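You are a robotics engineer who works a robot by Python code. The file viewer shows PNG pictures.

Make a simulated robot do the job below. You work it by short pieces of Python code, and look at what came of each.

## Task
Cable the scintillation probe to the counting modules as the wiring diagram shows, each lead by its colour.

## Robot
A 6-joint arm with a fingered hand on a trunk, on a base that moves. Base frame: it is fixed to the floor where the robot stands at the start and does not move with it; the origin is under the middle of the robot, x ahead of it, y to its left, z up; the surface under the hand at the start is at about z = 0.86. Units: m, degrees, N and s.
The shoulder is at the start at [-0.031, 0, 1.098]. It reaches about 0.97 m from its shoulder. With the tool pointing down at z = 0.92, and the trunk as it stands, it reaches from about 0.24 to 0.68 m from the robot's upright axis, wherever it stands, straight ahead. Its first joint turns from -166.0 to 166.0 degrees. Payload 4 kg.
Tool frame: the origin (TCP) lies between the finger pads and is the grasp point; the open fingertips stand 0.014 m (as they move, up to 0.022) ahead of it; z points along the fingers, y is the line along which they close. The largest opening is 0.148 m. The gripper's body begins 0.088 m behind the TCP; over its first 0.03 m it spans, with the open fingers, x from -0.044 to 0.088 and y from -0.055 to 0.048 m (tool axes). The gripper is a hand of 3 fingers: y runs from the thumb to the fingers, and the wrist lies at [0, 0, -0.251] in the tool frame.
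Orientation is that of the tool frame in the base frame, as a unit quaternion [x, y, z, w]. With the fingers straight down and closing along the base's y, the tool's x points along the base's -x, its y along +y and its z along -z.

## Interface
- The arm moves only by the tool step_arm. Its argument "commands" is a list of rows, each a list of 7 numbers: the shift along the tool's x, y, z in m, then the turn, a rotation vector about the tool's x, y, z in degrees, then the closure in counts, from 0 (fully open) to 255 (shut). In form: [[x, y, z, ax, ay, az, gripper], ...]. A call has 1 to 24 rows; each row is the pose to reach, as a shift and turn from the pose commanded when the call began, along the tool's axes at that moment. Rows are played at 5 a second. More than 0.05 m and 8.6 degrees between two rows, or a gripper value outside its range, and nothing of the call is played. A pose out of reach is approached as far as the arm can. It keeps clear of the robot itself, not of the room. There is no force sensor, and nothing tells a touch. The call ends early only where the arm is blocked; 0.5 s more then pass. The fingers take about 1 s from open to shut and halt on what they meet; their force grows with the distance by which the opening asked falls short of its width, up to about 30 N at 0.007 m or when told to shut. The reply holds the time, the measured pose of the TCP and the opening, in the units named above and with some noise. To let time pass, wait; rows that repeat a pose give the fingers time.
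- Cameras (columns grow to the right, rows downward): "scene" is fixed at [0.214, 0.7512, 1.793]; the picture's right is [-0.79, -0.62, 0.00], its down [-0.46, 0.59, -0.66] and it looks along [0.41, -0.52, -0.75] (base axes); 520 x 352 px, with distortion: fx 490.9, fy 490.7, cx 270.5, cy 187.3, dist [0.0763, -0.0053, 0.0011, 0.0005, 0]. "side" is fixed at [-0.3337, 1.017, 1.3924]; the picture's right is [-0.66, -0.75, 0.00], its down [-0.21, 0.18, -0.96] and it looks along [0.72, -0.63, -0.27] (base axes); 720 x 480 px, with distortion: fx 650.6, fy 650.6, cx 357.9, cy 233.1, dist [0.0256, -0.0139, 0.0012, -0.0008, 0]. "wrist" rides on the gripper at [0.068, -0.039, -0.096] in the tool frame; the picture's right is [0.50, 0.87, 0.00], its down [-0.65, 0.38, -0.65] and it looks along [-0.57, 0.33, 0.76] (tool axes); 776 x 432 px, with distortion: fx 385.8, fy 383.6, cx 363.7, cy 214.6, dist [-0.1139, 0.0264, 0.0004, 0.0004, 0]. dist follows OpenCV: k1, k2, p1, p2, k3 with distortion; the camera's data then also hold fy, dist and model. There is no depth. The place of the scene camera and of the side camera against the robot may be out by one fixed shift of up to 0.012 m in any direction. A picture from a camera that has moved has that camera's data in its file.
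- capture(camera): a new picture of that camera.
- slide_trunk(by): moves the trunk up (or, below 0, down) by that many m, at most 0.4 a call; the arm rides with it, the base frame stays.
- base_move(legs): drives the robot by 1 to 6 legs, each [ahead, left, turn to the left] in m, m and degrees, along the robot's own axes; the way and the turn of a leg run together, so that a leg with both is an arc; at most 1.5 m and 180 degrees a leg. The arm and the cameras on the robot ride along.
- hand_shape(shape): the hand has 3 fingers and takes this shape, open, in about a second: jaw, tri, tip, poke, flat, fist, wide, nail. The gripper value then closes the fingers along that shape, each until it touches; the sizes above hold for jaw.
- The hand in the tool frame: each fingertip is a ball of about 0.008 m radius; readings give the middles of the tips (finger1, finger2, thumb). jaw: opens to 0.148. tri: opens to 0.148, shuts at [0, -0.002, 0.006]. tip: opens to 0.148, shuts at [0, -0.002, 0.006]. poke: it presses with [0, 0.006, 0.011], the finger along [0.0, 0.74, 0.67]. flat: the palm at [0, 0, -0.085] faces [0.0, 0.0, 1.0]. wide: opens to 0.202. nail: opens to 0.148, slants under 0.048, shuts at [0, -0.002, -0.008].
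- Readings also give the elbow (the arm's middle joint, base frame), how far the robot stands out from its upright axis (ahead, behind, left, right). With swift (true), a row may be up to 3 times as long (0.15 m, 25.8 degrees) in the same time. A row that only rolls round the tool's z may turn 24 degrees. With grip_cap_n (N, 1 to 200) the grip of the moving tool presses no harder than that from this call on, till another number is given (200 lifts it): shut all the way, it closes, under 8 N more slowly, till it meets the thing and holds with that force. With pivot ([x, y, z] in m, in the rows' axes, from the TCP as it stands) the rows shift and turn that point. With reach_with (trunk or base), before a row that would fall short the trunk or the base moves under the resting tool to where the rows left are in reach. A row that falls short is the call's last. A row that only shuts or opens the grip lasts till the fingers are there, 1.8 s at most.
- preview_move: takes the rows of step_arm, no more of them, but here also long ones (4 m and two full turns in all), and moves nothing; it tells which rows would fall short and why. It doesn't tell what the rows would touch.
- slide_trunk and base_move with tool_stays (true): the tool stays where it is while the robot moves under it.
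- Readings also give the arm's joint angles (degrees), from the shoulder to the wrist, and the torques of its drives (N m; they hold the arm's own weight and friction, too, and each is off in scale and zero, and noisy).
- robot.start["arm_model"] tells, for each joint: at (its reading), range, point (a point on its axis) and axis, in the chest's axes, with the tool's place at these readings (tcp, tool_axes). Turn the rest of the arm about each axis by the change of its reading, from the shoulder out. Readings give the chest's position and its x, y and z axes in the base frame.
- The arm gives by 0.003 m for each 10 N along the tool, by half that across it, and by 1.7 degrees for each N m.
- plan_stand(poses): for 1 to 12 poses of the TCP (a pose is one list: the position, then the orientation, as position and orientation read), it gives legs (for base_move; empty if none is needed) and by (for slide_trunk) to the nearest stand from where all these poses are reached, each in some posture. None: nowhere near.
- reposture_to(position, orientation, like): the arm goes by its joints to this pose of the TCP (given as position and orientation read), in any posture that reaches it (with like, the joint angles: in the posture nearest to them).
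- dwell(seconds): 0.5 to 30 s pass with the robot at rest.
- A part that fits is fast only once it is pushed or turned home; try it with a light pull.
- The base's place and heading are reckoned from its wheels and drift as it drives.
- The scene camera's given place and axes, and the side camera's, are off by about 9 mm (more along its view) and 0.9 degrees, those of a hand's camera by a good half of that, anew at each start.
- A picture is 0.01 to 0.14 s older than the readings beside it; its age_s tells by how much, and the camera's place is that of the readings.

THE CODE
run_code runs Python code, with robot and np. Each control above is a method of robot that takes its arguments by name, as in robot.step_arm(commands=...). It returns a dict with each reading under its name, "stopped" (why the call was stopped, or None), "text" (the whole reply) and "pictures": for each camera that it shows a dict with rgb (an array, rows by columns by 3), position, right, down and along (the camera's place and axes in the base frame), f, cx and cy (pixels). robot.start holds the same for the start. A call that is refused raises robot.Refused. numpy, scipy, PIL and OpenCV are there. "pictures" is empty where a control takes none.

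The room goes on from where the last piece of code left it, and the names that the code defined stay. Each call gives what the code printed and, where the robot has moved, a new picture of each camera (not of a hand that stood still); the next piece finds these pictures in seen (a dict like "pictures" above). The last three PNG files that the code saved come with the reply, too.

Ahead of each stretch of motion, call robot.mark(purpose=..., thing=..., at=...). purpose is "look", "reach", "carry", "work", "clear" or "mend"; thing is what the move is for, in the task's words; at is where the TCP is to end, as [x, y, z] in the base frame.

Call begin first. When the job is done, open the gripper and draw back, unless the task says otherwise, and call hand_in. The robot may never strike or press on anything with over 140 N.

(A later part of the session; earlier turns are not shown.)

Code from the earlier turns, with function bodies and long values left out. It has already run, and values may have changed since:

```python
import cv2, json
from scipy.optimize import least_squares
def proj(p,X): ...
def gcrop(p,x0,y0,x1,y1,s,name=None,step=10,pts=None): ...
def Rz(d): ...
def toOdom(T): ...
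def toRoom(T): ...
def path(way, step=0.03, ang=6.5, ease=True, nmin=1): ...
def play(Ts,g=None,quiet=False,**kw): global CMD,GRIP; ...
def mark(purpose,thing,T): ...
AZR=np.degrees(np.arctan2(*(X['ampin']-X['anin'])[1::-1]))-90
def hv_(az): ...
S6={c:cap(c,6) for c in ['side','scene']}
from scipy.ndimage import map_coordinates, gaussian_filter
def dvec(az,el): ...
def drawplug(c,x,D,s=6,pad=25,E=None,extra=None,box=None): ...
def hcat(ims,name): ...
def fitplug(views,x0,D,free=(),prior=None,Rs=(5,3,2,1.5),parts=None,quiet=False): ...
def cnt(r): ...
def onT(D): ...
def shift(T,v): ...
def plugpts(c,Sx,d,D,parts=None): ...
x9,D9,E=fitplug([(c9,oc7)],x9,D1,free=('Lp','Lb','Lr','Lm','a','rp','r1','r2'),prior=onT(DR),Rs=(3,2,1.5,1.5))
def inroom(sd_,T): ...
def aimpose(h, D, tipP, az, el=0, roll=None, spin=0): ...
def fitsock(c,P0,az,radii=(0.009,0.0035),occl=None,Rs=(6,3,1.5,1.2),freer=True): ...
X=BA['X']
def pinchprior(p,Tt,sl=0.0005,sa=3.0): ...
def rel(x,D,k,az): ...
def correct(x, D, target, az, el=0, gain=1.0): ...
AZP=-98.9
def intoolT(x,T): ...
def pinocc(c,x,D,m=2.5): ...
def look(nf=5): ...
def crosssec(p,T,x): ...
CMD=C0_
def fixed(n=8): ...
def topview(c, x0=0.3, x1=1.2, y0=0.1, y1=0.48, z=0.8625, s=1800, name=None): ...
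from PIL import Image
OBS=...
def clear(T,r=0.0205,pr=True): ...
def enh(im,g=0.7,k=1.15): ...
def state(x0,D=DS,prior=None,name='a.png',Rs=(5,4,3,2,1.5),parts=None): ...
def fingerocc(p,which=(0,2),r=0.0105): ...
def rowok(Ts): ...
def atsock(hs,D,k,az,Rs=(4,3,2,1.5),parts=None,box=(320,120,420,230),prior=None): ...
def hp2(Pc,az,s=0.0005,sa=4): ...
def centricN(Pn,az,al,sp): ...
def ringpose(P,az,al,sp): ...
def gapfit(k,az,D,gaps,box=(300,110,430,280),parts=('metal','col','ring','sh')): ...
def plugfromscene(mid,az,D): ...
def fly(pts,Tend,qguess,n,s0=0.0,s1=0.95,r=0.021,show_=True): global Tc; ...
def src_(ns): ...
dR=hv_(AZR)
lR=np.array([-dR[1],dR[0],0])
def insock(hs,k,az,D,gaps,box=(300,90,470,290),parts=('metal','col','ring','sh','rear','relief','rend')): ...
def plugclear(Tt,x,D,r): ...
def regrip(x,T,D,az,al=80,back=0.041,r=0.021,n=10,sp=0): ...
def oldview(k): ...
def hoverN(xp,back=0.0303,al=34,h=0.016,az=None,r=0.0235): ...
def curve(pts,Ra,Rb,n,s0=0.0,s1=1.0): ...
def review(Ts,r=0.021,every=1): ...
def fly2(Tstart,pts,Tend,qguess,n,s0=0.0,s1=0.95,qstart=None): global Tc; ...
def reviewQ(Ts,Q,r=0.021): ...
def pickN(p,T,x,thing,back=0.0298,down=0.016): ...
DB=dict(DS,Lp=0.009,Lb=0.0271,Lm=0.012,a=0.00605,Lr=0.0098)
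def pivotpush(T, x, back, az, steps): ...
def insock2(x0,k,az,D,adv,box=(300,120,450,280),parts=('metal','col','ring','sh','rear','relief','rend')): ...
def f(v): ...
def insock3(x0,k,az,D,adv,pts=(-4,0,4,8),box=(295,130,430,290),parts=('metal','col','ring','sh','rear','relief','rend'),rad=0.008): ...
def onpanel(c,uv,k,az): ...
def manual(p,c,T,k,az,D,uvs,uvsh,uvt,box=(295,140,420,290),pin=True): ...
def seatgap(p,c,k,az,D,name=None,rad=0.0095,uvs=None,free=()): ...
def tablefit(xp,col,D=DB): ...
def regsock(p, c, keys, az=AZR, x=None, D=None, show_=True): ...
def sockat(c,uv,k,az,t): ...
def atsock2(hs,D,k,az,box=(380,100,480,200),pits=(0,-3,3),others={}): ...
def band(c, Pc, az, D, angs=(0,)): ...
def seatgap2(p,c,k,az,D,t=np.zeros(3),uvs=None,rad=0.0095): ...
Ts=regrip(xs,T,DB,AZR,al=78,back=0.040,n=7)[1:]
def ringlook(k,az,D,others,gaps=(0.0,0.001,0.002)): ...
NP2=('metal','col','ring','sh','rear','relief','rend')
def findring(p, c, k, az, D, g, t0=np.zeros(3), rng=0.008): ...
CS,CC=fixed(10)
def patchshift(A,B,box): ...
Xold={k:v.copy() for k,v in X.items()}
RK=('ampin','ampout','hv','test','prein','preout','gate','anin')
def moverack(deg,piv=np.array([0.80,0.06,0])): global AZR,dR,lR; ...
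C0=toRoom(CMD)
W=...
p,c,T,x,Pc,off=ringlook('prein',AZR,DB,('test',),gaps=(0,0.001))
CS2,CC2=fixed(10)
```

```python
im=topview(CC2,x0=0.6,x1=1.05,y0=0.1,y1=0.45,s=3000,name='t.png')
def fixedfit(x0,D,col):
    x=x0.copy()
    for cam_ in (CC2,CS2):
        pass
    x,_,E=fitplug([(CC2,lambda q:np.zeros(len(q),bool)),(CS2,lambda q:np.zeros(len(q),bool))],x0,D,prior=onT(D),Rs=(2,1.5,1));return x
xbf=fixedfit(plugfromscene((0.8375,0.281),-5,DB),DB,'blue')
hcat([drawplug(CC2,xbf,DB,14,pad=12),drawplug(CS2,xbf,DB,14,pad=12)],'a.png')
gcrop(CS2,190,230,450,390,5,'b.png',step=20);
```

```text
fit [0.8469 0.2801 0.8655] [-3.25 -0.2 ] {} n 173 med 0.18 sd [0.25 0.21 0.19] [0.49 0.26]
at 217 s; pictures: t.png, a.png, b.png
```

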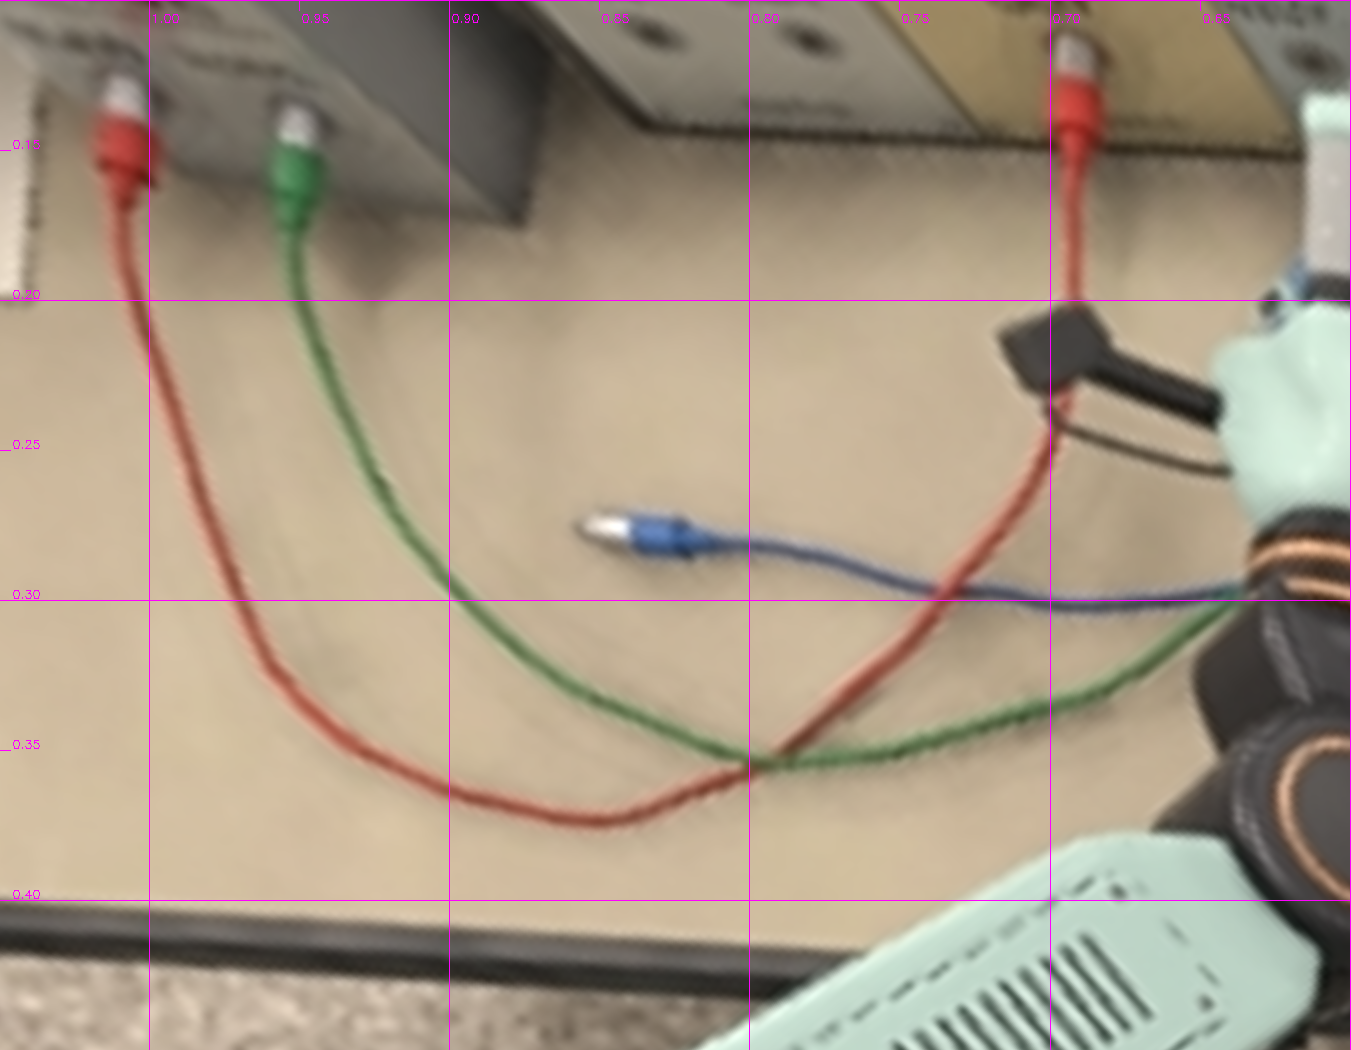

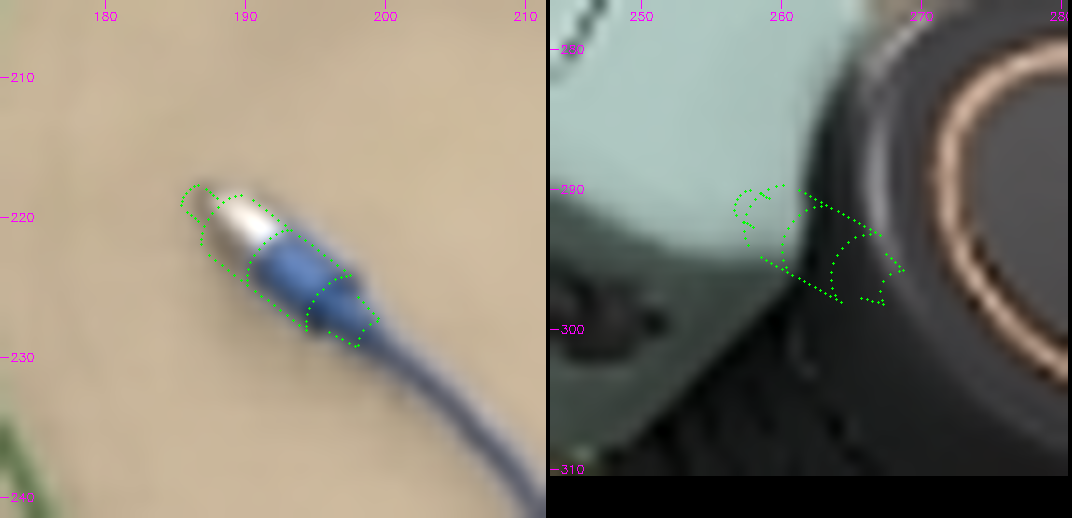

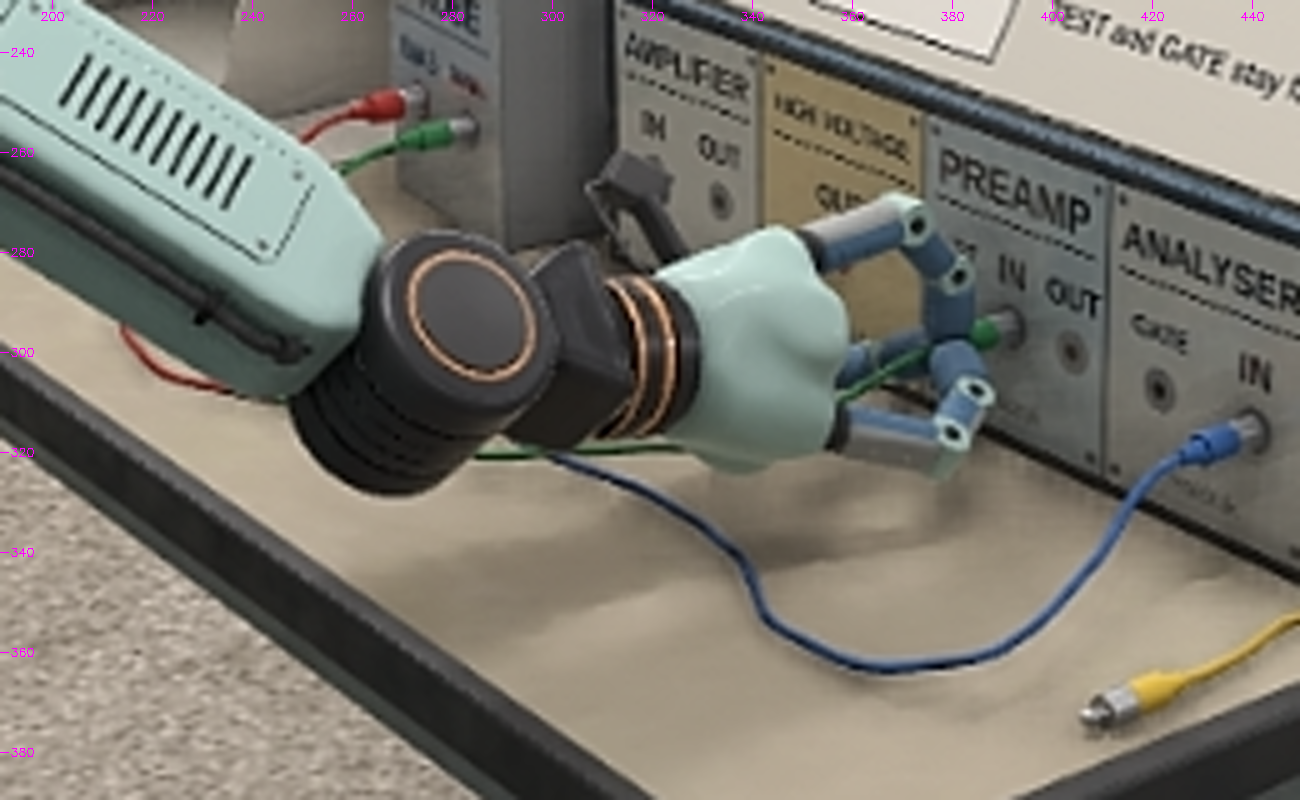

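```python
OBS['rack']=((0.3825,0.1615),-2.75,(0,-0.15,0.86),(0.457,0,0.997));OBS['card']=((0.3825,0.1615),-2.75,(0.02,-0.15,0.997),(0.44,-0.005,1.05))
for k_,s_ in (('rednear','hv'),('bluenear','anin'),('greennear','prein')): OBS[k_]=(tuple(X[s_][:2]),-2.75)+OBS[k_][2:]
xbf=np.array([0.8475,0.280,0.866,-4,0])
Th=hoverN(xbf);C0=toRoom(CMD)
rel_=[toOdom(shift(C0,-dR*0.006-lR*0.001)),toOdom(shift(C0,-dR*0.010-lR*0.001+[0,0,0.0005])),toOdom(shift(C0,-dR*0.018-lR*0.001+[0,0,0.005]))]
P1=toRoom(rel_[-1])[:3,3]
T2,Q=fly2(toRoom(rel_[-1]),[P1-dR*0.02+[0,0,0.028],[0.61,0.25,0.975],[0.72,0.275,0.975],[0.81,0.280,0.935],Th[:3,3]+[-0.002,0,0.018]],Th,[-10,25,0,65,35,68,-45],19,0.04,0.95)
reviewQ(T2,Q);Ts=rel_+T2;rowok(Ts)
```

```text
[0.556 0.202 0.927] [ 30.  20.  95. 131.  39. -76.] az -94 al 78  {'greennear': (6.4, 96.0)}
[0.557 0.214 0.944] [ 32.  18.  96. 126.  41. -75.] az -92 al 79  {'greennear': (20.3, 108.0)}
[0.563 0.225 0.956] [ 34.  16.  96. 121.  44. -73.] az -89 al 79  {}
[0.579 0.236 0.967] [ 35.  14.  97. 115.  47. -71.] az -85 al 78  {}
[0.6   0.246 0.974] [ 35.  13.  98. 109.  50. -69.] az -80 al 77  {}
[0.618 0.253 0.975] [ 35.  12.  97. 103.  53. -67.] az -75 al 75  {}
[0.638 0.259 0.975] [ 35.  12.  96.  98.  56. -65.] az -71 al 73  {}
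[0.658 0.264 0.975] [ 35.  12.  94.  92.  59. -63.] az -65 al 71  {}
[0.679 0.269 0.975] [ 34.  12.  92.  86.  62. -61.] az -60 al 68  {}
[0.7   0.273 0.975] [ 33.  12.  89.  80.  66. -59.] az -54 al 65  {}
[0.72  0.275 0.975] [ 31.  13.  85.  74.  69. -57.] az -49 al 62  {}
[0.741 0.277 0.972] [ 29.  14.  81.  69.  72. -55.] az -43 al 58  {}
[0.761 0.278 0.965] [ 27.  16.  77.  63.  75. -53.] az -37 al 54  {}
[0.781 0.279 0.956] [ 24.  18.  72.  57.  78. -51.] az -31 al 50  {}
[0.799 0.279 0.944] [ 21.  21.  67.  51.  81. -49.] az -25 al 46  {}
[0.813 0.28  0.932] [ 18.  23.  62.  45.  84. -47.] az -18 al 41  {}
[0.826 0.281 0.914] [ 15.  26.  58.  40.  87. -45.] az -11 al 36  {}
[0.831 0.281 0.894] [ 13.  29.  55.  36.  89. -44.] az -5 al 34  {}
[0.831 0.281 0.884] [ 13.  30.  55.  36.  89. -44.] az -4 al 34  {'table': (16.7, 72.5)}
max turn 7.1 max step 0.024 rows 22
at 217 s; pictures: none, as the robot has not moved
```

```python
mark('clear','green lead',toRoom(Ts[3]))
r=play(Ts[:3],[cnt(0.0085),cnt(0.018),cnt(0.0215)],quiet=True)
p,c,T,x,Pc,off=ringlook('prein',AZR,DB,('test',),gaps=(0,0.001));Image.open('a.png').save('b.png')
mark('reach','blue lead, far plug',Th)
r=play(Ts[3:],cnt(0.0235))
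p,c,T,x=tablefit(xbf,'blue')
```

```text
TCP room [0.5557 0.1935 0.9184] err mm(room axes) [-0.5306 -2.4694 -0.032 ] deg [ 0.1816 -0.042   0.2455]
test [327.9875  69.0955] [0.0001 0.0048 8.8956] 0.007315887366375692
socket [377.4096 143.7067] [-2.2219 -1.7567 -0.854 ]
[77, 77, 76, 75, 70, 68]
tip rel socket mm: depth 8.43 lateral(left+) 0.07 up 0.13 | yaw -0.64 pitch -0.26
gap 0.57
ring centre from socket: along -49.3 left 1.5 up 4.7 T-CMD [ 0.868  -1.8448 -2.0924]
stopped None
clock 222.6
grip_width 0.0301
fingertips [[0.0213, 0.0108, -0.008], [-0.0197, 0.0126, -0.0075], [0.0, -0.0225, -0.009]]
joint angles [13.1, 29.2, 0.0, 56.2, 36.9, 88.3, -44.1]
joint torques [-0.07, -24.47, 1.07, -6.13, 0.64, 0.23, -0.09]
chest position [0.8346, 0.8995, 0.8667]
TCP room [0.8304 0.2813 0.8844] err mm(room axes) [-1.1016  0.1399 -0.0382] deg [-0.4358  0.1336 -0.0066]
init score 22.5
[69, 64, 64, 41, 34] [ 0.8474  0.278   0.8645 -5.7157 -0.2479]
pinch along -28.9 lat 0.8 height over contact 14.5 (each [14.1 14.9]) spread 40.3
f1 along -0.2 left 3.6 up 37.9 radial 38.1 ang 85
f2 along -27.8 left -19.3 up 18.0 radial 26.3 ang 137
th along -30.2 left 20.9 up 18.8 radial 28.1 ang 42
T-CMD [ 0.9981  0.2471 -2.0659]
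at 223 s; pictures: scene, wrist, side, b.png, a.png
```

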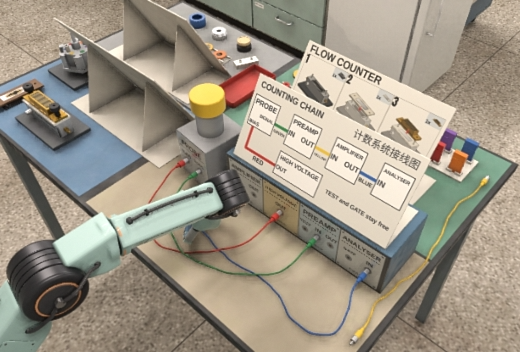

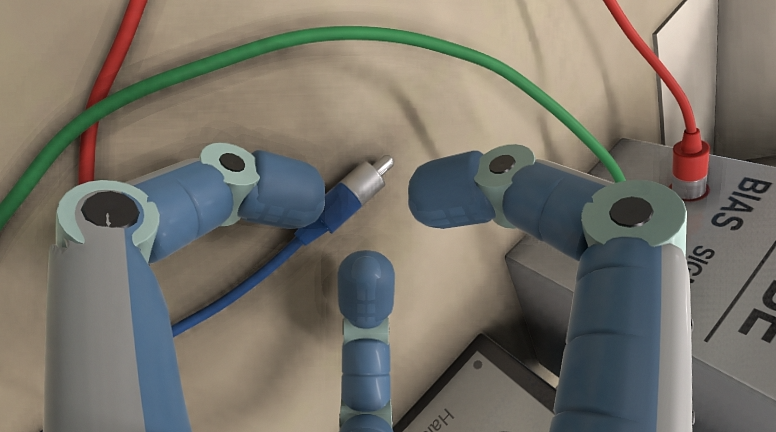

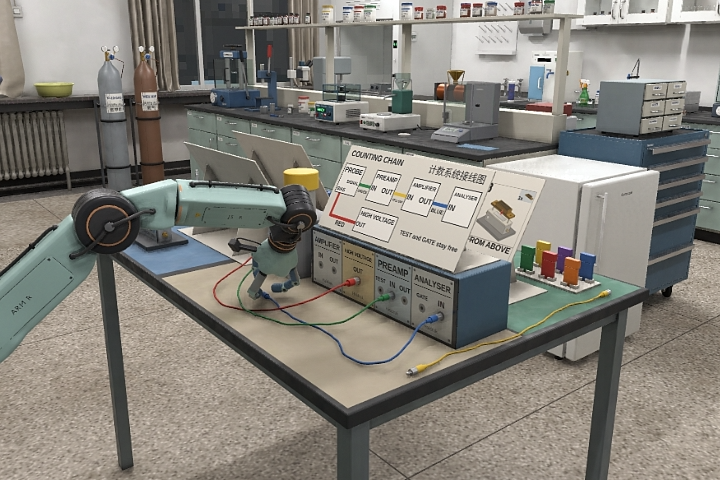

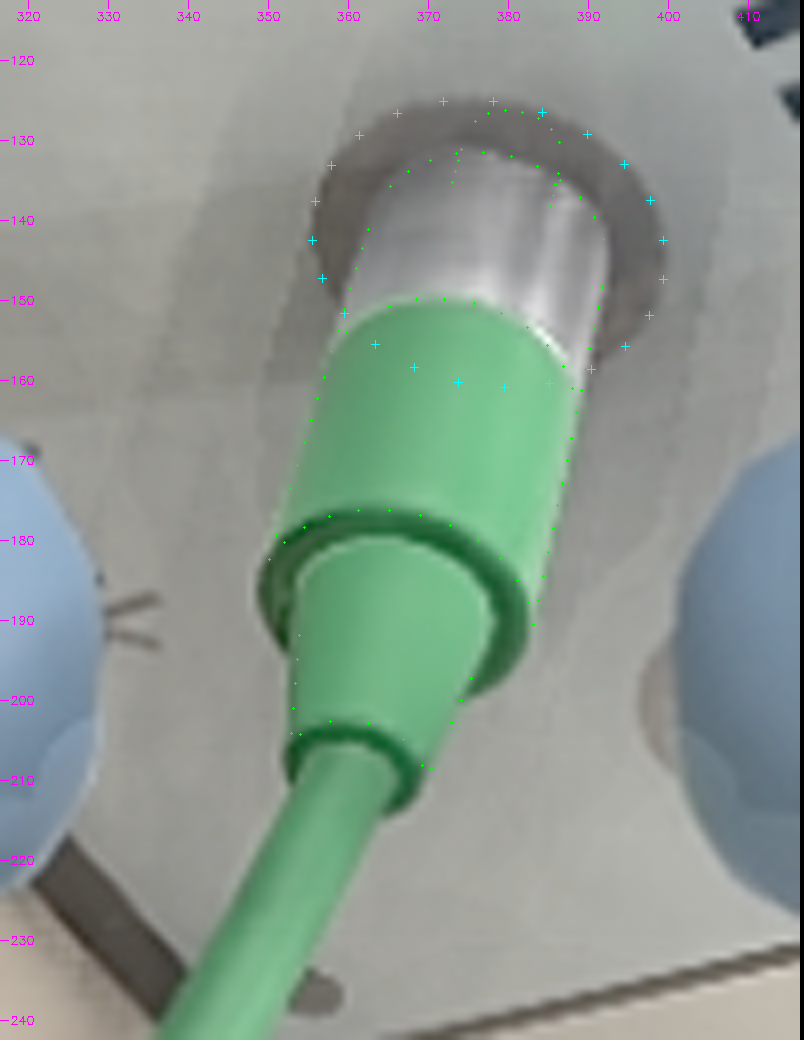

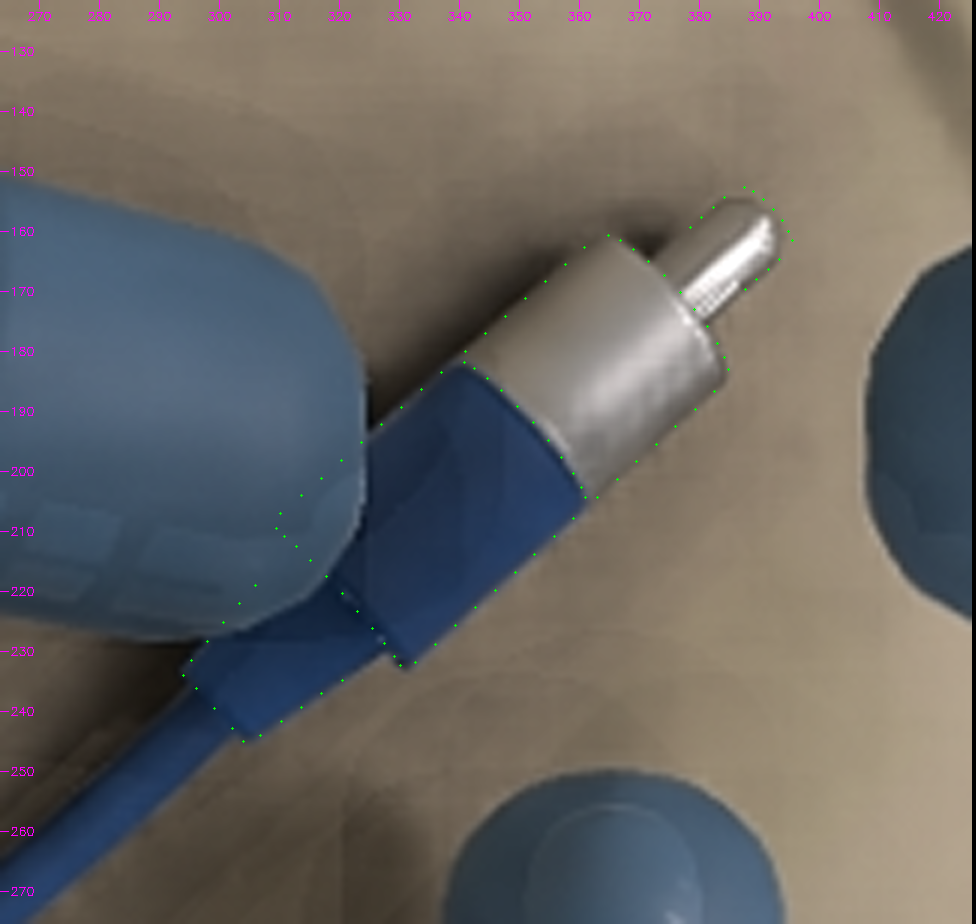

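```python
pH,cH=p,c
r=pickN(p,T,x,'blue lead, far plug',back=0.0300,down=0.0163)
p,c,T,x=state(x,DB,Rs=(3,2,1.5),name='b.png')
hs=intoolT(x,T)
C0=toRoom(CMD)
def handfit(hs,D,pits=(0,-4,-8,4),name='a.png'):
    p,c,T=look(2);p,c,T=look(10);oc=fingerocc(p,r=0.0095);pr=pinchprior(p,T,sl=0.0006,sa=4)[0];best=[]
    for pt in pits:
      for yw in (0,-3,3):
        x0=inroom(hs,T);Pv=x0[:3]-dvec(x0[3],x0[4])*0.022;x0[3]+=yw;x0[4]+=pt;x0[:3]=Pv+dvec(x0[3],x0[4])*0.022
        x,_,E=fitplug([(c,oc)],x0,D,prior=pr,Rs=(4,3,2,1.5),quiet=True)
        best.append((int(sum(((np.abs(((proj(c,P)-e)*n).sum(1))<0.7)&ok).sum() for (t,P),(e,n,ok) in zip(plugpts(c,x[:3],dvec(x[3],x[4]),D),E[0]))),*x))
    best.sort(reverse=True);x=np.array(best[0][1:]);print([b[0] for b in best],x);crosssec(p,T,x);h=intoolT(x,T);print(h,90-np.degrees(np.arccos(h[1][2])))
    hcat([drawplug(c,x,D,6,pad=25)],name);return p,c,T,x,h
if 0.009<r['grip_width']<0.018:
    mark('carry','blue lead, far plug',shift(C0,[-0.003,-0.003,0.030]))
    r=play([toOdom(shift(C0,v)) for v in ([0,0,0.004],[0,0,0.010],[-0.001,-0.001,0.019],[-0.003,-0.003,0.030])])
    p,c,T,x,hs=handfit(hs,DB)
```

```text
shift [-1.1853 -0.7192  0.    ]
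stopped None
clock 224.4
grip_width 0.0138
fingertips [[0.0084, 0.006, -0.0117], [-0.0103, 0.007, -0.0095], [0.0003, -0.0151, -0.0088]]
joint angles [12.9, 30.1, 0.0, 57.3, 36.6, 86.9, -44.8]
joint torques [-0.51, -21.74, 1.11, -5.34, 0.16, -0.39, -0.18]
chest position [0.8346, 0.8997, 0.8667]
TCP room [0.831  0.2793 0.8667] err mm(room axes) [ 0.6863 -1.1124  1.2618] deg [-0.059   0.168   0.3572]
fit [0.8484 0.2777 0.8653] [-6.21 -1.29] {} n 41 med 0.27 sd [0.08 0.15 0.22] [0.43 0.59]
pinch along -27.4 lat 1.0 height over contact 1.1 (each [1.9 0.4]) spread 24.5
f1 along -15.4 left -0.6 up 15.4 radial 15.4 ang 92
f2 along -26.5 left -11.2 up 4.5 radial 12.1 ang 158
th along -28.5 left 13.2 up 2.9 radial 13.5 ang 12
T-CMD [ 1.2669 -0.4823  0.1776]
stopped None
clock 225.6
grip_width 0.0121
fingertips [[0.0102, 0.0047, -0.01], [-0.0104, 0.0067, -0.0071], [0.0003, -0.0151, -0.0088]]
joint angles [13.3, 30.5, 0.0, 51.9, 36.8, 91.0, -42.4]
joint torques [-0.14, -24.98, 0.93, -6.17, 0.72, 0.18, 0.0]
chest position [0.8346, 0.8994, 0.8667]
TCP room [0.8272 0.2758 0.8953] err mm(room axes) [-0.0379 -1.6096 -0.1382] deg [-0.2202  0.0275  0.1756]
[51, 34, 33, 33, 32, 32, 32, 31, 31, 30, 30, 27] [ 0.8445  0.2771  0.8918 -0.4534 -4.3615]
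f1 along -14.7 left -0.4 up 16.2 radial 16.2 ang 91
f2 along -26.8 left -11.6 up 3.4 radial 12.1 ang 164
th along -27.6 left 12.7 up 3.8 radial 13.3 ang 17
(array([0.012 , 0.0043, 0.0118]), array([0.708 , 0.3334, 0.6226])) 38.50273187865364
at 226 s; pictures: scene, wrist, side, b.png, a.png
```

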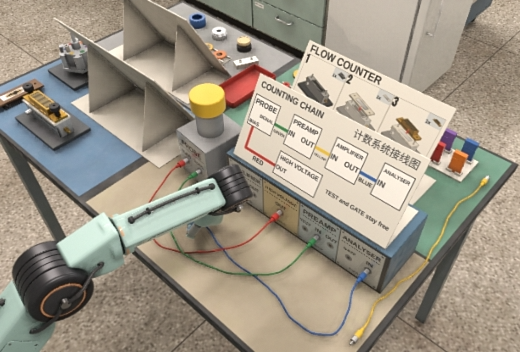

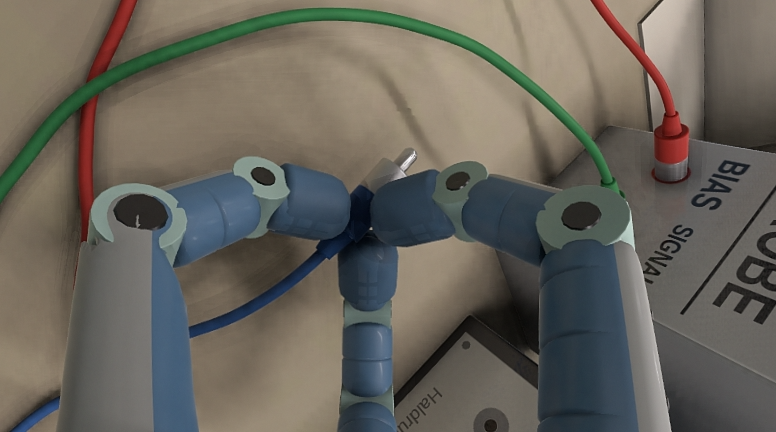

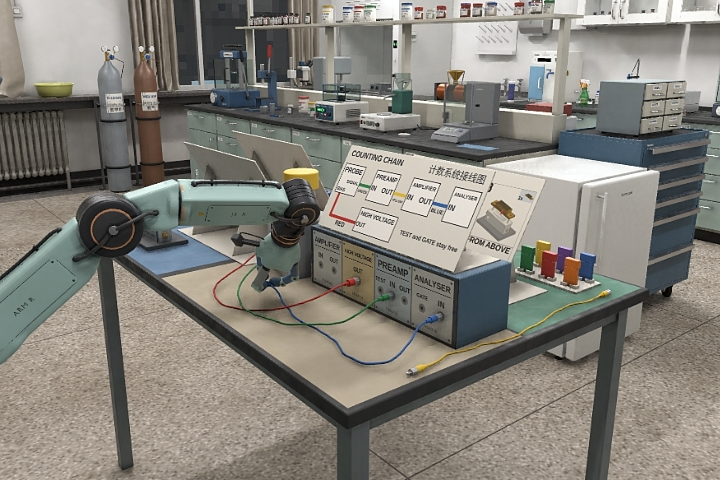

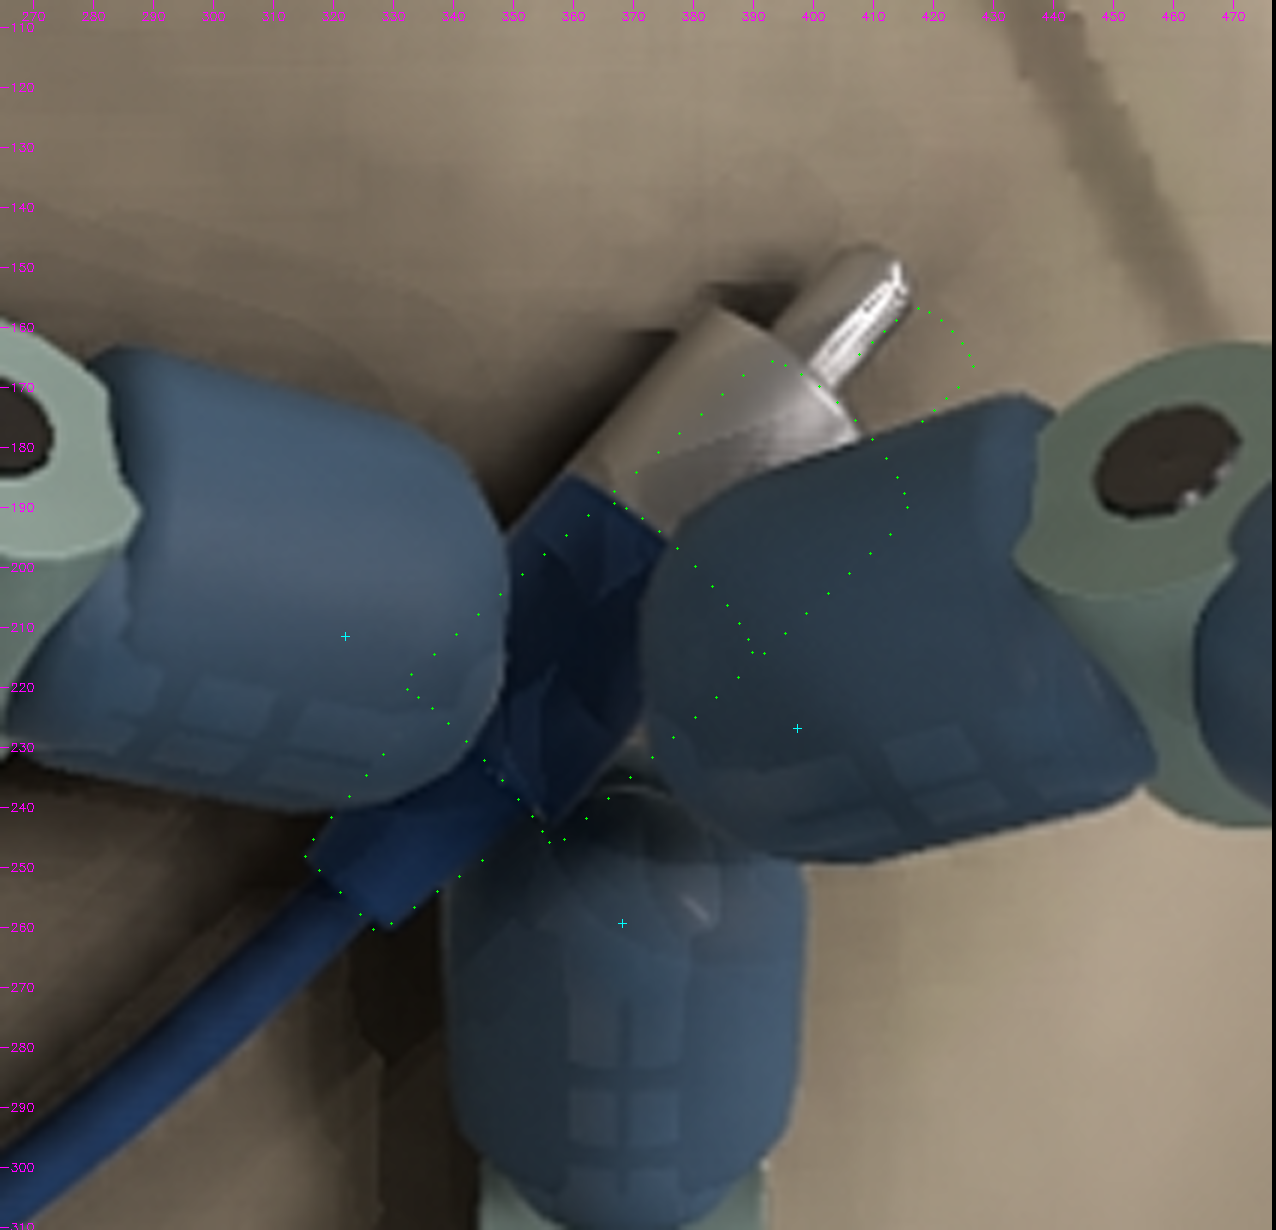

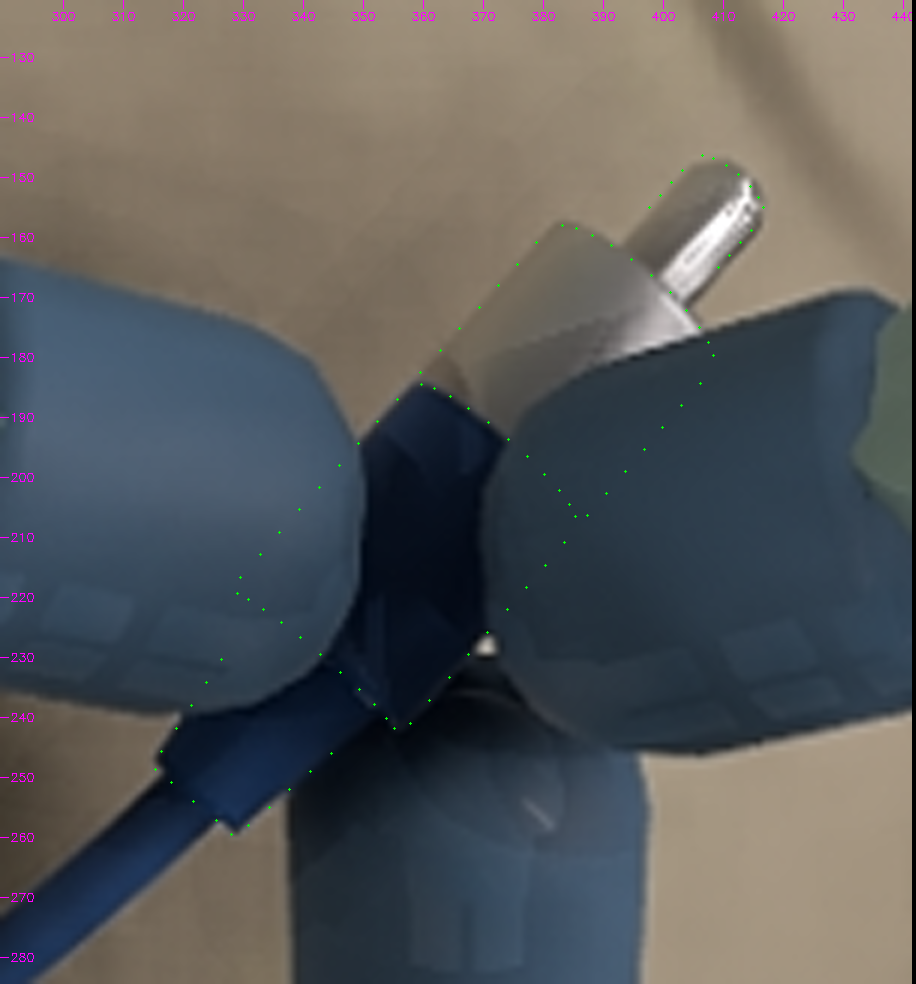

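```python
Ta=aimpose(hs,DB,X['ampout']-dR*0.010,AZR,el=4)
for dep in (0,0.003,0.005):
    t=aimpose(hs,DB,X['ampout']+dR*dep,AZR,el=4);print(dep,t[:3,3],end=' ');clear(t,0.012)
C0=toRoom(CMD)
Ts=curve([C0[:3,3],[0.812,0.258,0.911],[0.782,0.232,0.920],Ta[:3,3]-dR*0.019+[0.003,0,0.004],Ta[:3,3]],C0[:3,:3],Ta[:3,:3],14,0,0.9)
review(Ts,0.012)
def camat(Tr,p,c,T):
    M=Tr@np.linalg.inv(T);cc=dict(c);cc['position']=M[:3,:3]@c['position']+M[:3,3]
    for k in ('right','down','along'): cc[k]=M[:3,:3]@np.array(c[k])
    return cc
oc=fingerocc(p)
for i,t in enumerate(Ts):
    cc=camat(toRoom(t),p,c,T);s=''
    for k,a in (('sig',AZP),('hv',AZR),('prein',AZR)):
        uv=proj(cc,[X[k]]);v=cc['position']-X[k];s+=' %s %s occ %d view %.0f'%(k,np.round(uv[0]),oc(uv)[0],np.degrees(np.arccos(-v@hv_(a)/np.linalg.norm(v))))
    print(i,s)
i1=seatgap(p,c,'bias',AZP,D9,uvs=np.array([671.5,175.]));Image.fromarray(i1).save('a.png')
```

```text
0 [0.7507 0.1726 0.9135] {'rack': (7.1, 43.2), 'card': (18.1, 45.9)}
0.003 [0.7506 0.1696 0.9135] {'rack': (4.1, 40.3), 'card': (15.5, 42.9)}
0.005 [0.7505 0.1676 0.9135] {'rack': (2.1, 38.4), 'card': (13.9, 40.9)}
0 [0.825 0.274 0.899] [ 14.  29.  55.  37.  88. -40.] 0.0  {}
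1 [0.82  0.267 0.905] [ 14.  26.  59.  39.  83. -36.] 0.0  {}
2 [0.814 0.261 0.91 ] [ 15.  23.  64.  40.  77. -31.] 0.0  {}
3 [0.808 0.254 0.913] [ 15.  20.  68.  41.  71. -26.] 0.0  {}
4 [0.801 0.248 0.916] [ 15.  18.  72.  41.  65. -21.] 0.0  {}
5 [0.793 0.242 0.918] [ 15.  16.  75.  41.  59. -15.] 0.0  {}
6 [0.785 0.235 0.92 ] [14. 14. 78. 40. 53. -9.] 0.0  {}
7 [0.778 0.228 0.92 ] [13. 13. 80. 38. 47. -1.] 0.0  {}
8 [0.77  0.221 0.92 ] [12. 12. 82. 34. 41.  8.] 0.0  {}
9 [0.763 0.214 0.919] [10. 12. 83. 28. 36. 20.] 0.0  {}
10 [0.757 0.206 0.918] [ 8. 12. 83. 19. 31. 35.] 0.0  {}
11 [0.754 0.197 0.917] [ 6. 13. 82.  6. 29. 54.] 0.0  {}
12 [0.752 0.188 0.915] [ 6. 14. 80.  4. 29. 57.] 0.0  {'rack': (22.3, 58.2)}
13 [0.751 0.183 0.913] [ 6. 15. 79.  3. 30. 58.] 0.0  {'rack': (17.1, 52.9)}
max turn 7.9 max step 0.011 rows 14
0  sig [613. 208.] occ 1 view 43 hv [323. 598.] occ 0 view 39 prein [165. 799.] occ 0 view 52
1  sig [609. 152.] occ 0 view 43 hv [362. 554.] occ 0 view 40 prein [247. 707.] occ 0 view 53
2  sig [601.  96.] occ 0 view 44 hv [395. 514.] occ 0 view 42 prein [305. 649.] occ 0 view 55
3  sig [590.  37.] occ 0 view 45 hv [423. 477.] occ 0 view 44 prein [353. 605.] occ 0 view 56
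4  sig [571. -25.] occ 0 view 46 hv [448. 439.] occ 0 view 46 prein [394. 563.] occ 0 view 58
5  sig [543. -92.] occ 0 view 48 hv [467. 403.] occ 0 view 48 prein [429. 524.] occ 0 view 59
6  sig [ 504. -164.] occ 0 view 51 hv [483. 369.] occ 0 view 50 prein [459. 488.] occ 0 view 61
7  sig [ 450. -245.] occ 0 view 54 hv [496. 338.] occ 0 view 52 prein [485. 454.] occ 0 view 63
8  sig [ 371. -356.] occ 0 view 57 hv [505. 308.] occ 0 view 55 prein [508. 421.] occ 0 view 65
9  sig [ 232. -563.] occ 0 view 62 hv [511. 281.] occ 0 view 58 prein [527. 390.] occ 1 view 68
10  sig [ -121. -1076.] occ 0 view 67 hv [513. 258.] occ 1 view 62 prein [544. 360.] occ 1 view 70
11  sig [-1222. -2276.] occ 0 view 73 hv [514. 242.] occ 1 view 66 prein [558. 334.] occ 1 view 74
12  sig [-2871. -3924.] occ 0 view 77 hv [509. 251.] occ 1 view 69 prein [558. 339.] occ 1 view 76
13  sig [-3976. -4959.] occ 0 view 79 hv [505. 260.] occ 1 view 70 prein [556. 346.] occ 1 view 77
bias gaps [-0.08  0.6   0.45] view 50 [ 2.2 -0.9] ring res 0.0
at 226 s; pictures: a.png
```

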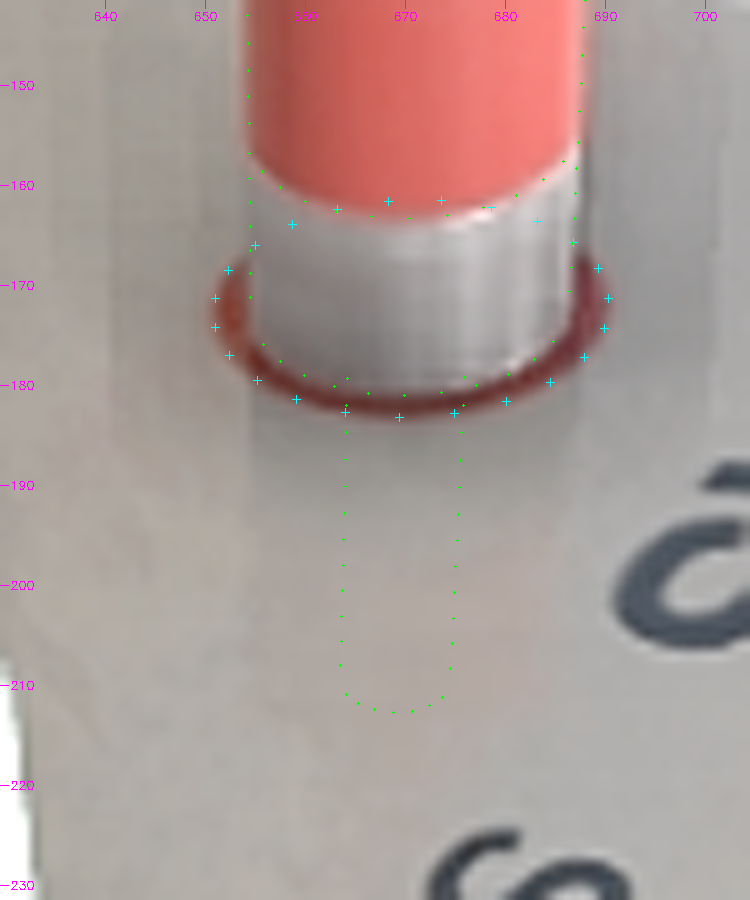

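```python
mark('carry','blue lead, far plug, to AMPLIFIER OUT',Ta)
r=play(Ts[:3],quiet=True)
pS,cS,TS=look(2);pS,cS,TS=look(12)
r=play(Ts[3:])
P_,uv=findring(pS,cS,'sig',AZP,DB,0.0005);i1=seatgap(pS,cS,'sig',AZP,DB,uvs=uv);Image.fromarray(i1).save('b.png')
p,c,T,x,Pc=atsock2(hs,DB,'ampout',AZR,others=('ampin',))
```

```text
TCP room [0.8138 0.2589 0.9088] err mm(room axes) [-0.6593 -1.8123 -0.7209] deg [-0.1057  0.125  -0.075 ]
stopped None
clock 229.5
grip_width 0.0121
fingertips [[0.0102, 0.0047, -0.01], [-0.0104, 0.0067, -0.0071], [0.0003, -0.0151, -0.0088]]
joint angles [5.7, 15.5, 0.0, 78.3, 3.5, 29.5, 57.6]
joint torques [-0.78, -22.76, 0.95, -6.7, 0.22, -0.74, -0.07]
chest position [0.8346, 0.8993, 0.8667]
TCP room [0.7512 0.1808 0.9139] err mm(room axes) [ 0.0321 -1.7054  0.4136] deg [-0.2776  0.154   0.0868]
sig gaps [0.4  0.29 0.54] view 44 [ 1.2 -0.1] ring res 0.03
[56, 56, 56, 55, 55, 52, 52, 52, 50]
f1 along -14.9 left -0.9 up 15.7 radial 15.7 ang 93
f2 along -26.9 left -12.2 up 2.9 radial 12.5 ang 167
th along -27.8 left 12.2 up 3.2 radial 12.6 ang 15
ampout [429.2763 139.8896] [-4.0706  0.1955 -2.8802] r 9.268455388136163 0.06
ampin [349.177   15.9409] [-1.7684  0.0849 -3.0264] r 9.27391310507798 0.01
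plane as read:
tip rel socket mm: depth -10.96 lateral(left+) 5.94 up 3.70 | yaw -0.33 pitch 4.28
plane by ring size:
tip rel socket mm: depth -9.19 lateral(left+) 3.92 up 1.09 | yaw -0.33 pitch 4.28
tip rel socket mm: depth -9.21 lateral(left+) 3.68 up 0.77 | yaw -0.84 pitch 3.60
tip rel socket mm: depth -9.24 lateral(left+) 3.57 up 0.56 | yaw -1.17 pitch 3.06
T-CMD [1.5541 0.9954 0.1265]
at 229 s; pictures: scene, wrist, side, b.png, a.png
```

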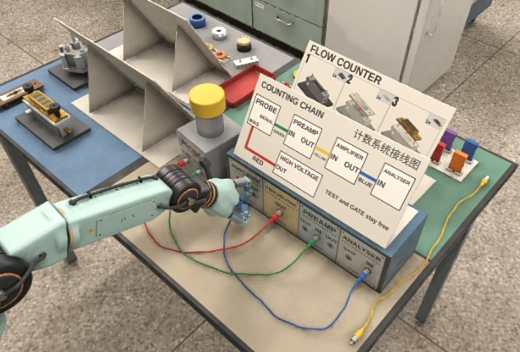

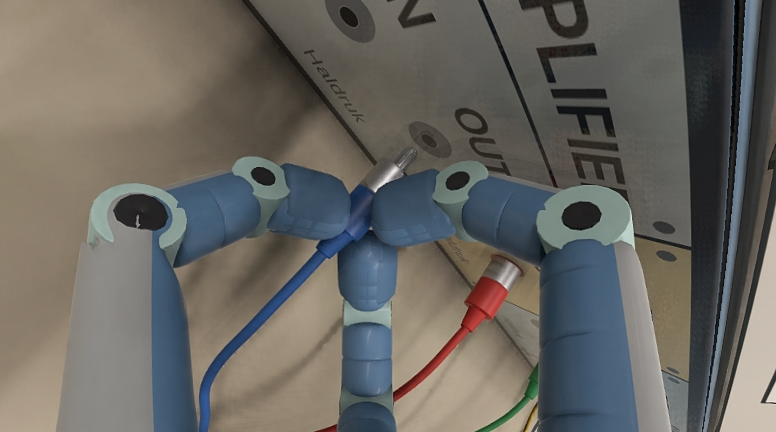

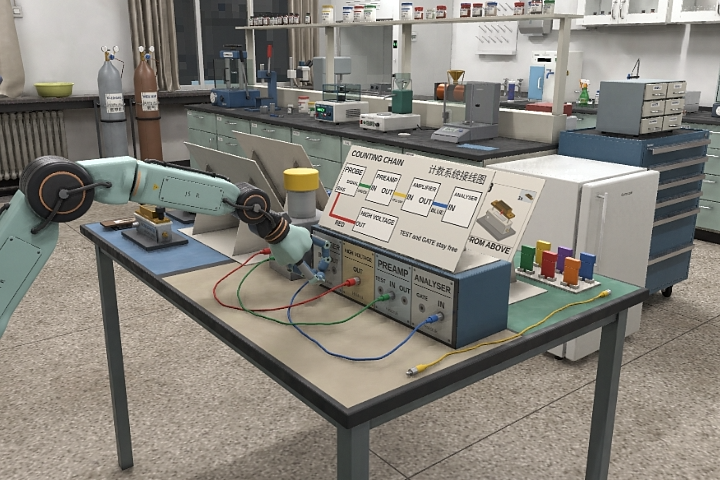

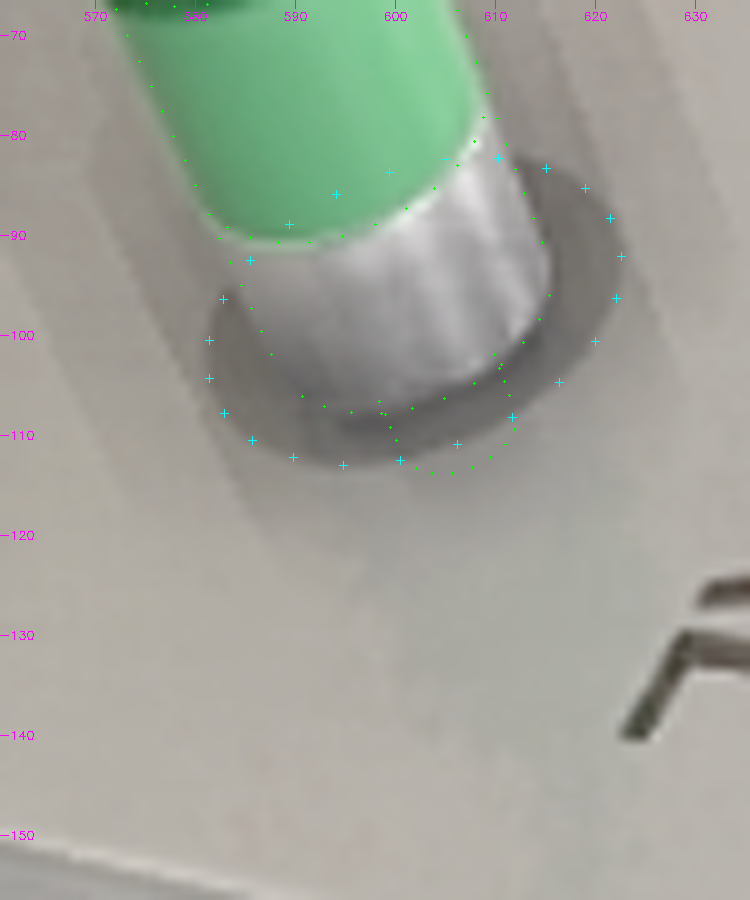

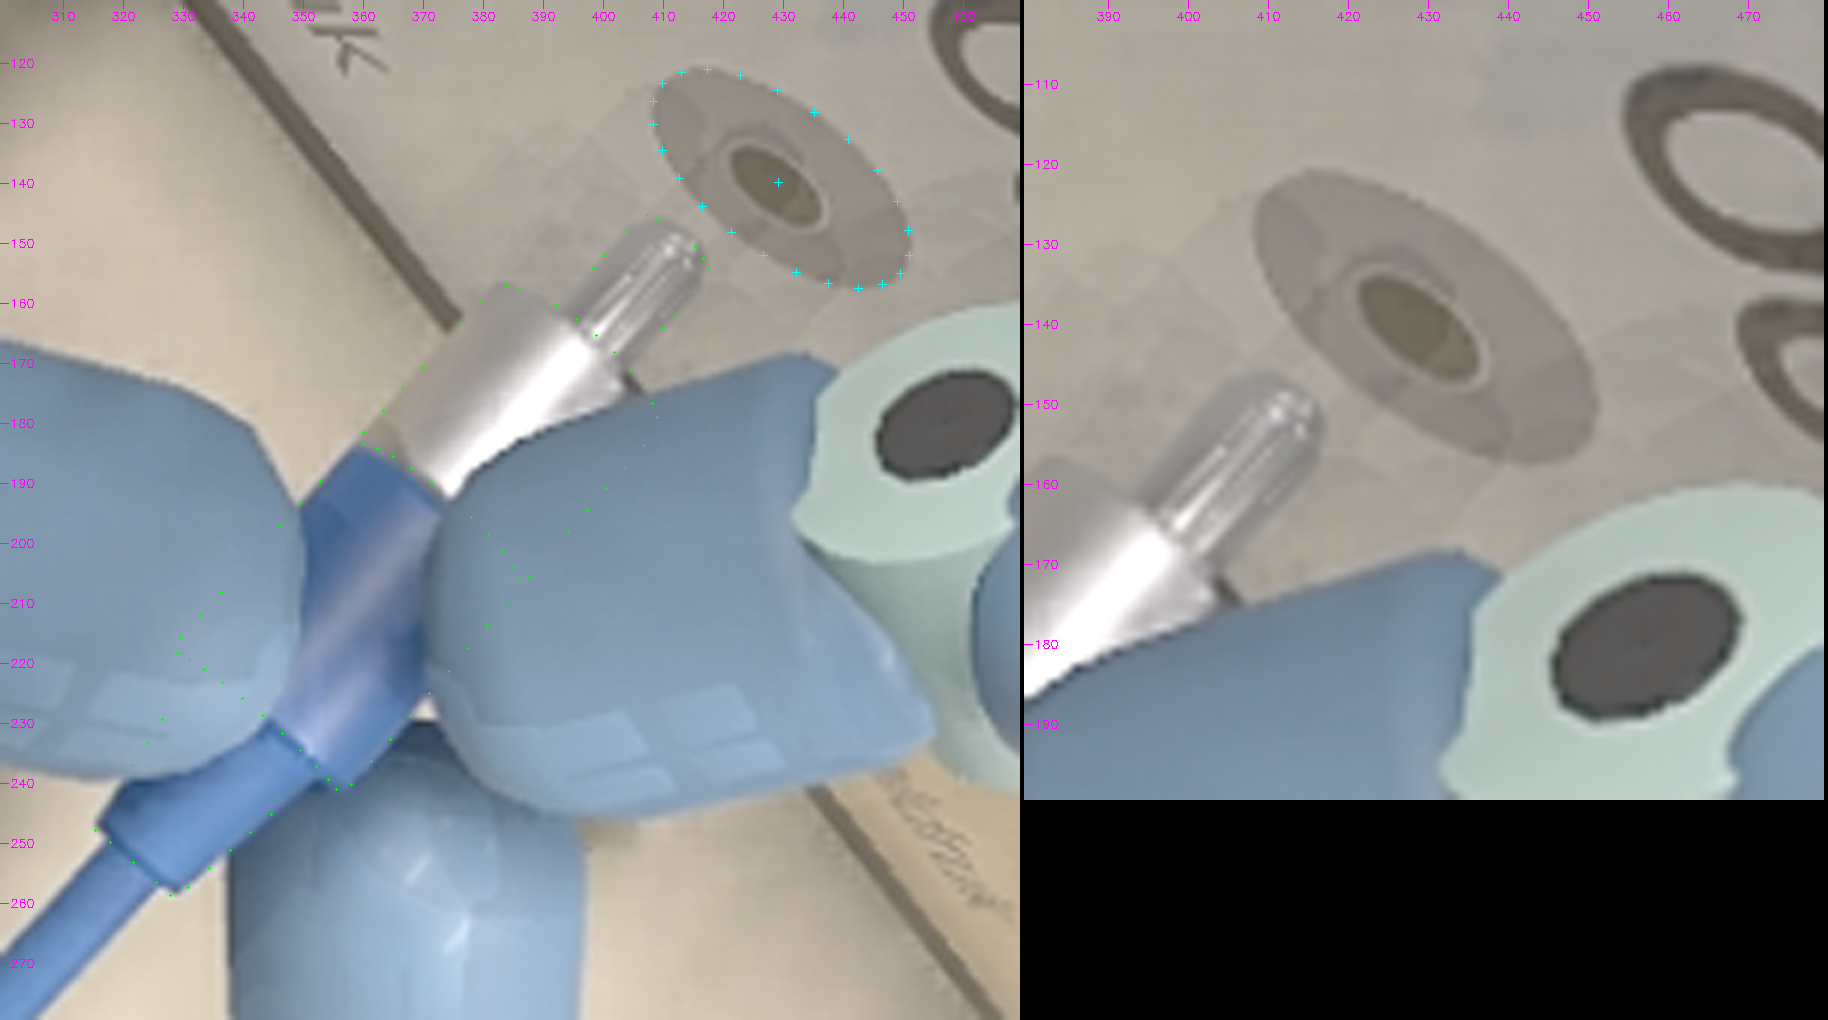

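```python
i1=seatgap2(p,c,'hv',AZR,D9,Pc-X['ampout'],uvs=np.array([507.,266.]));Image.fromarray(i1).save('b.png')
hs=intoolT(x,T)
Tn=correct(x,DB,Pc-dR*0.0015+lR*0.0002+[0,0,0.0003],AZR,el=4.0);clear(Tn,0.012)
mark('carry','blue lead, far plug, to AMPLIFIER OUT',Tn)
r=play(path([Tn],step=0.006,nmin=2))
p,c,T,x,Pc=atsock2(hs,DB,'ampout',AZR,box=(375,110,455,200),others=('ampin',))
```

```text
hv gaps [20.96  0.24  0.2 ] view 71 [-1.  -1.1] ring res 0.0
{'rack': (9.3, 45.2), 'card': (20.2, 48.1)}
stopped None
clock 230.1
grip_width 0.0121
fingertips [[0.0102, 0.0047, -0.01], [-0.0104, 0.0067, -0.0071], [0.0003, -0.0151, -0.0088]]
joint angles [6.0, 16.9, 0.0, 76.1, 4.0, 30.2, 56.9]
joint torques [-0.95, -23.12, 1.02, -6.62, 0.16, -0.78, -0.04]
chest position [0.8345, 0.8993, 0.8667]
TCP room [0.7473 0.1738 0.9126] err mm(room axes) [ 0.3246 -1.213  -0.2248] deg [-0.4352  0.3297  0.4104]
[51, 51, 49, 47, 46, 39, 38, 38, 38]
f1 along -14.9 left -0.8 up 15.9 radial 15.9 ang 93
f2 along -27.0 left -12.0 up 3.1 radial 12.4 ang 165
th along -27.6 left 12.3 up 3.4 radial 12.8 ang 15
ampout [413.0963 148.7201] [-1.4159  0.068  -1.0042] r 9.033560218544983 0.01
ampin [324.9172  21.0362] [-0.4555  0.0219 -1.1531] r 9.049812318644843 0.02
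plane as read:
tip rel socket mm: depth -1.11 lateral(left+) 0.18 up -0.21 | yaw 0.19 pitch 4.02
plane by ring size:
tip rel socket mm: depth -1.04 lateral(left+) 0.09 up -0.33 | yaw 0.19 pitch 4.02
tip rel socket mm: depth -0.94 lateral(left+) 0.00 up -0.49 | yaw 0.41 pitch 4.30
tip rel socket mm: depth -1.10 lateral(left+) -0.33 up -0.89 | yaw -0.83 pitch 2.71
T-CMD [ 2.0634 -1.2063 -0.8712]
at 230 s; pictures: scene, wrist, side, b.png, a.png
```

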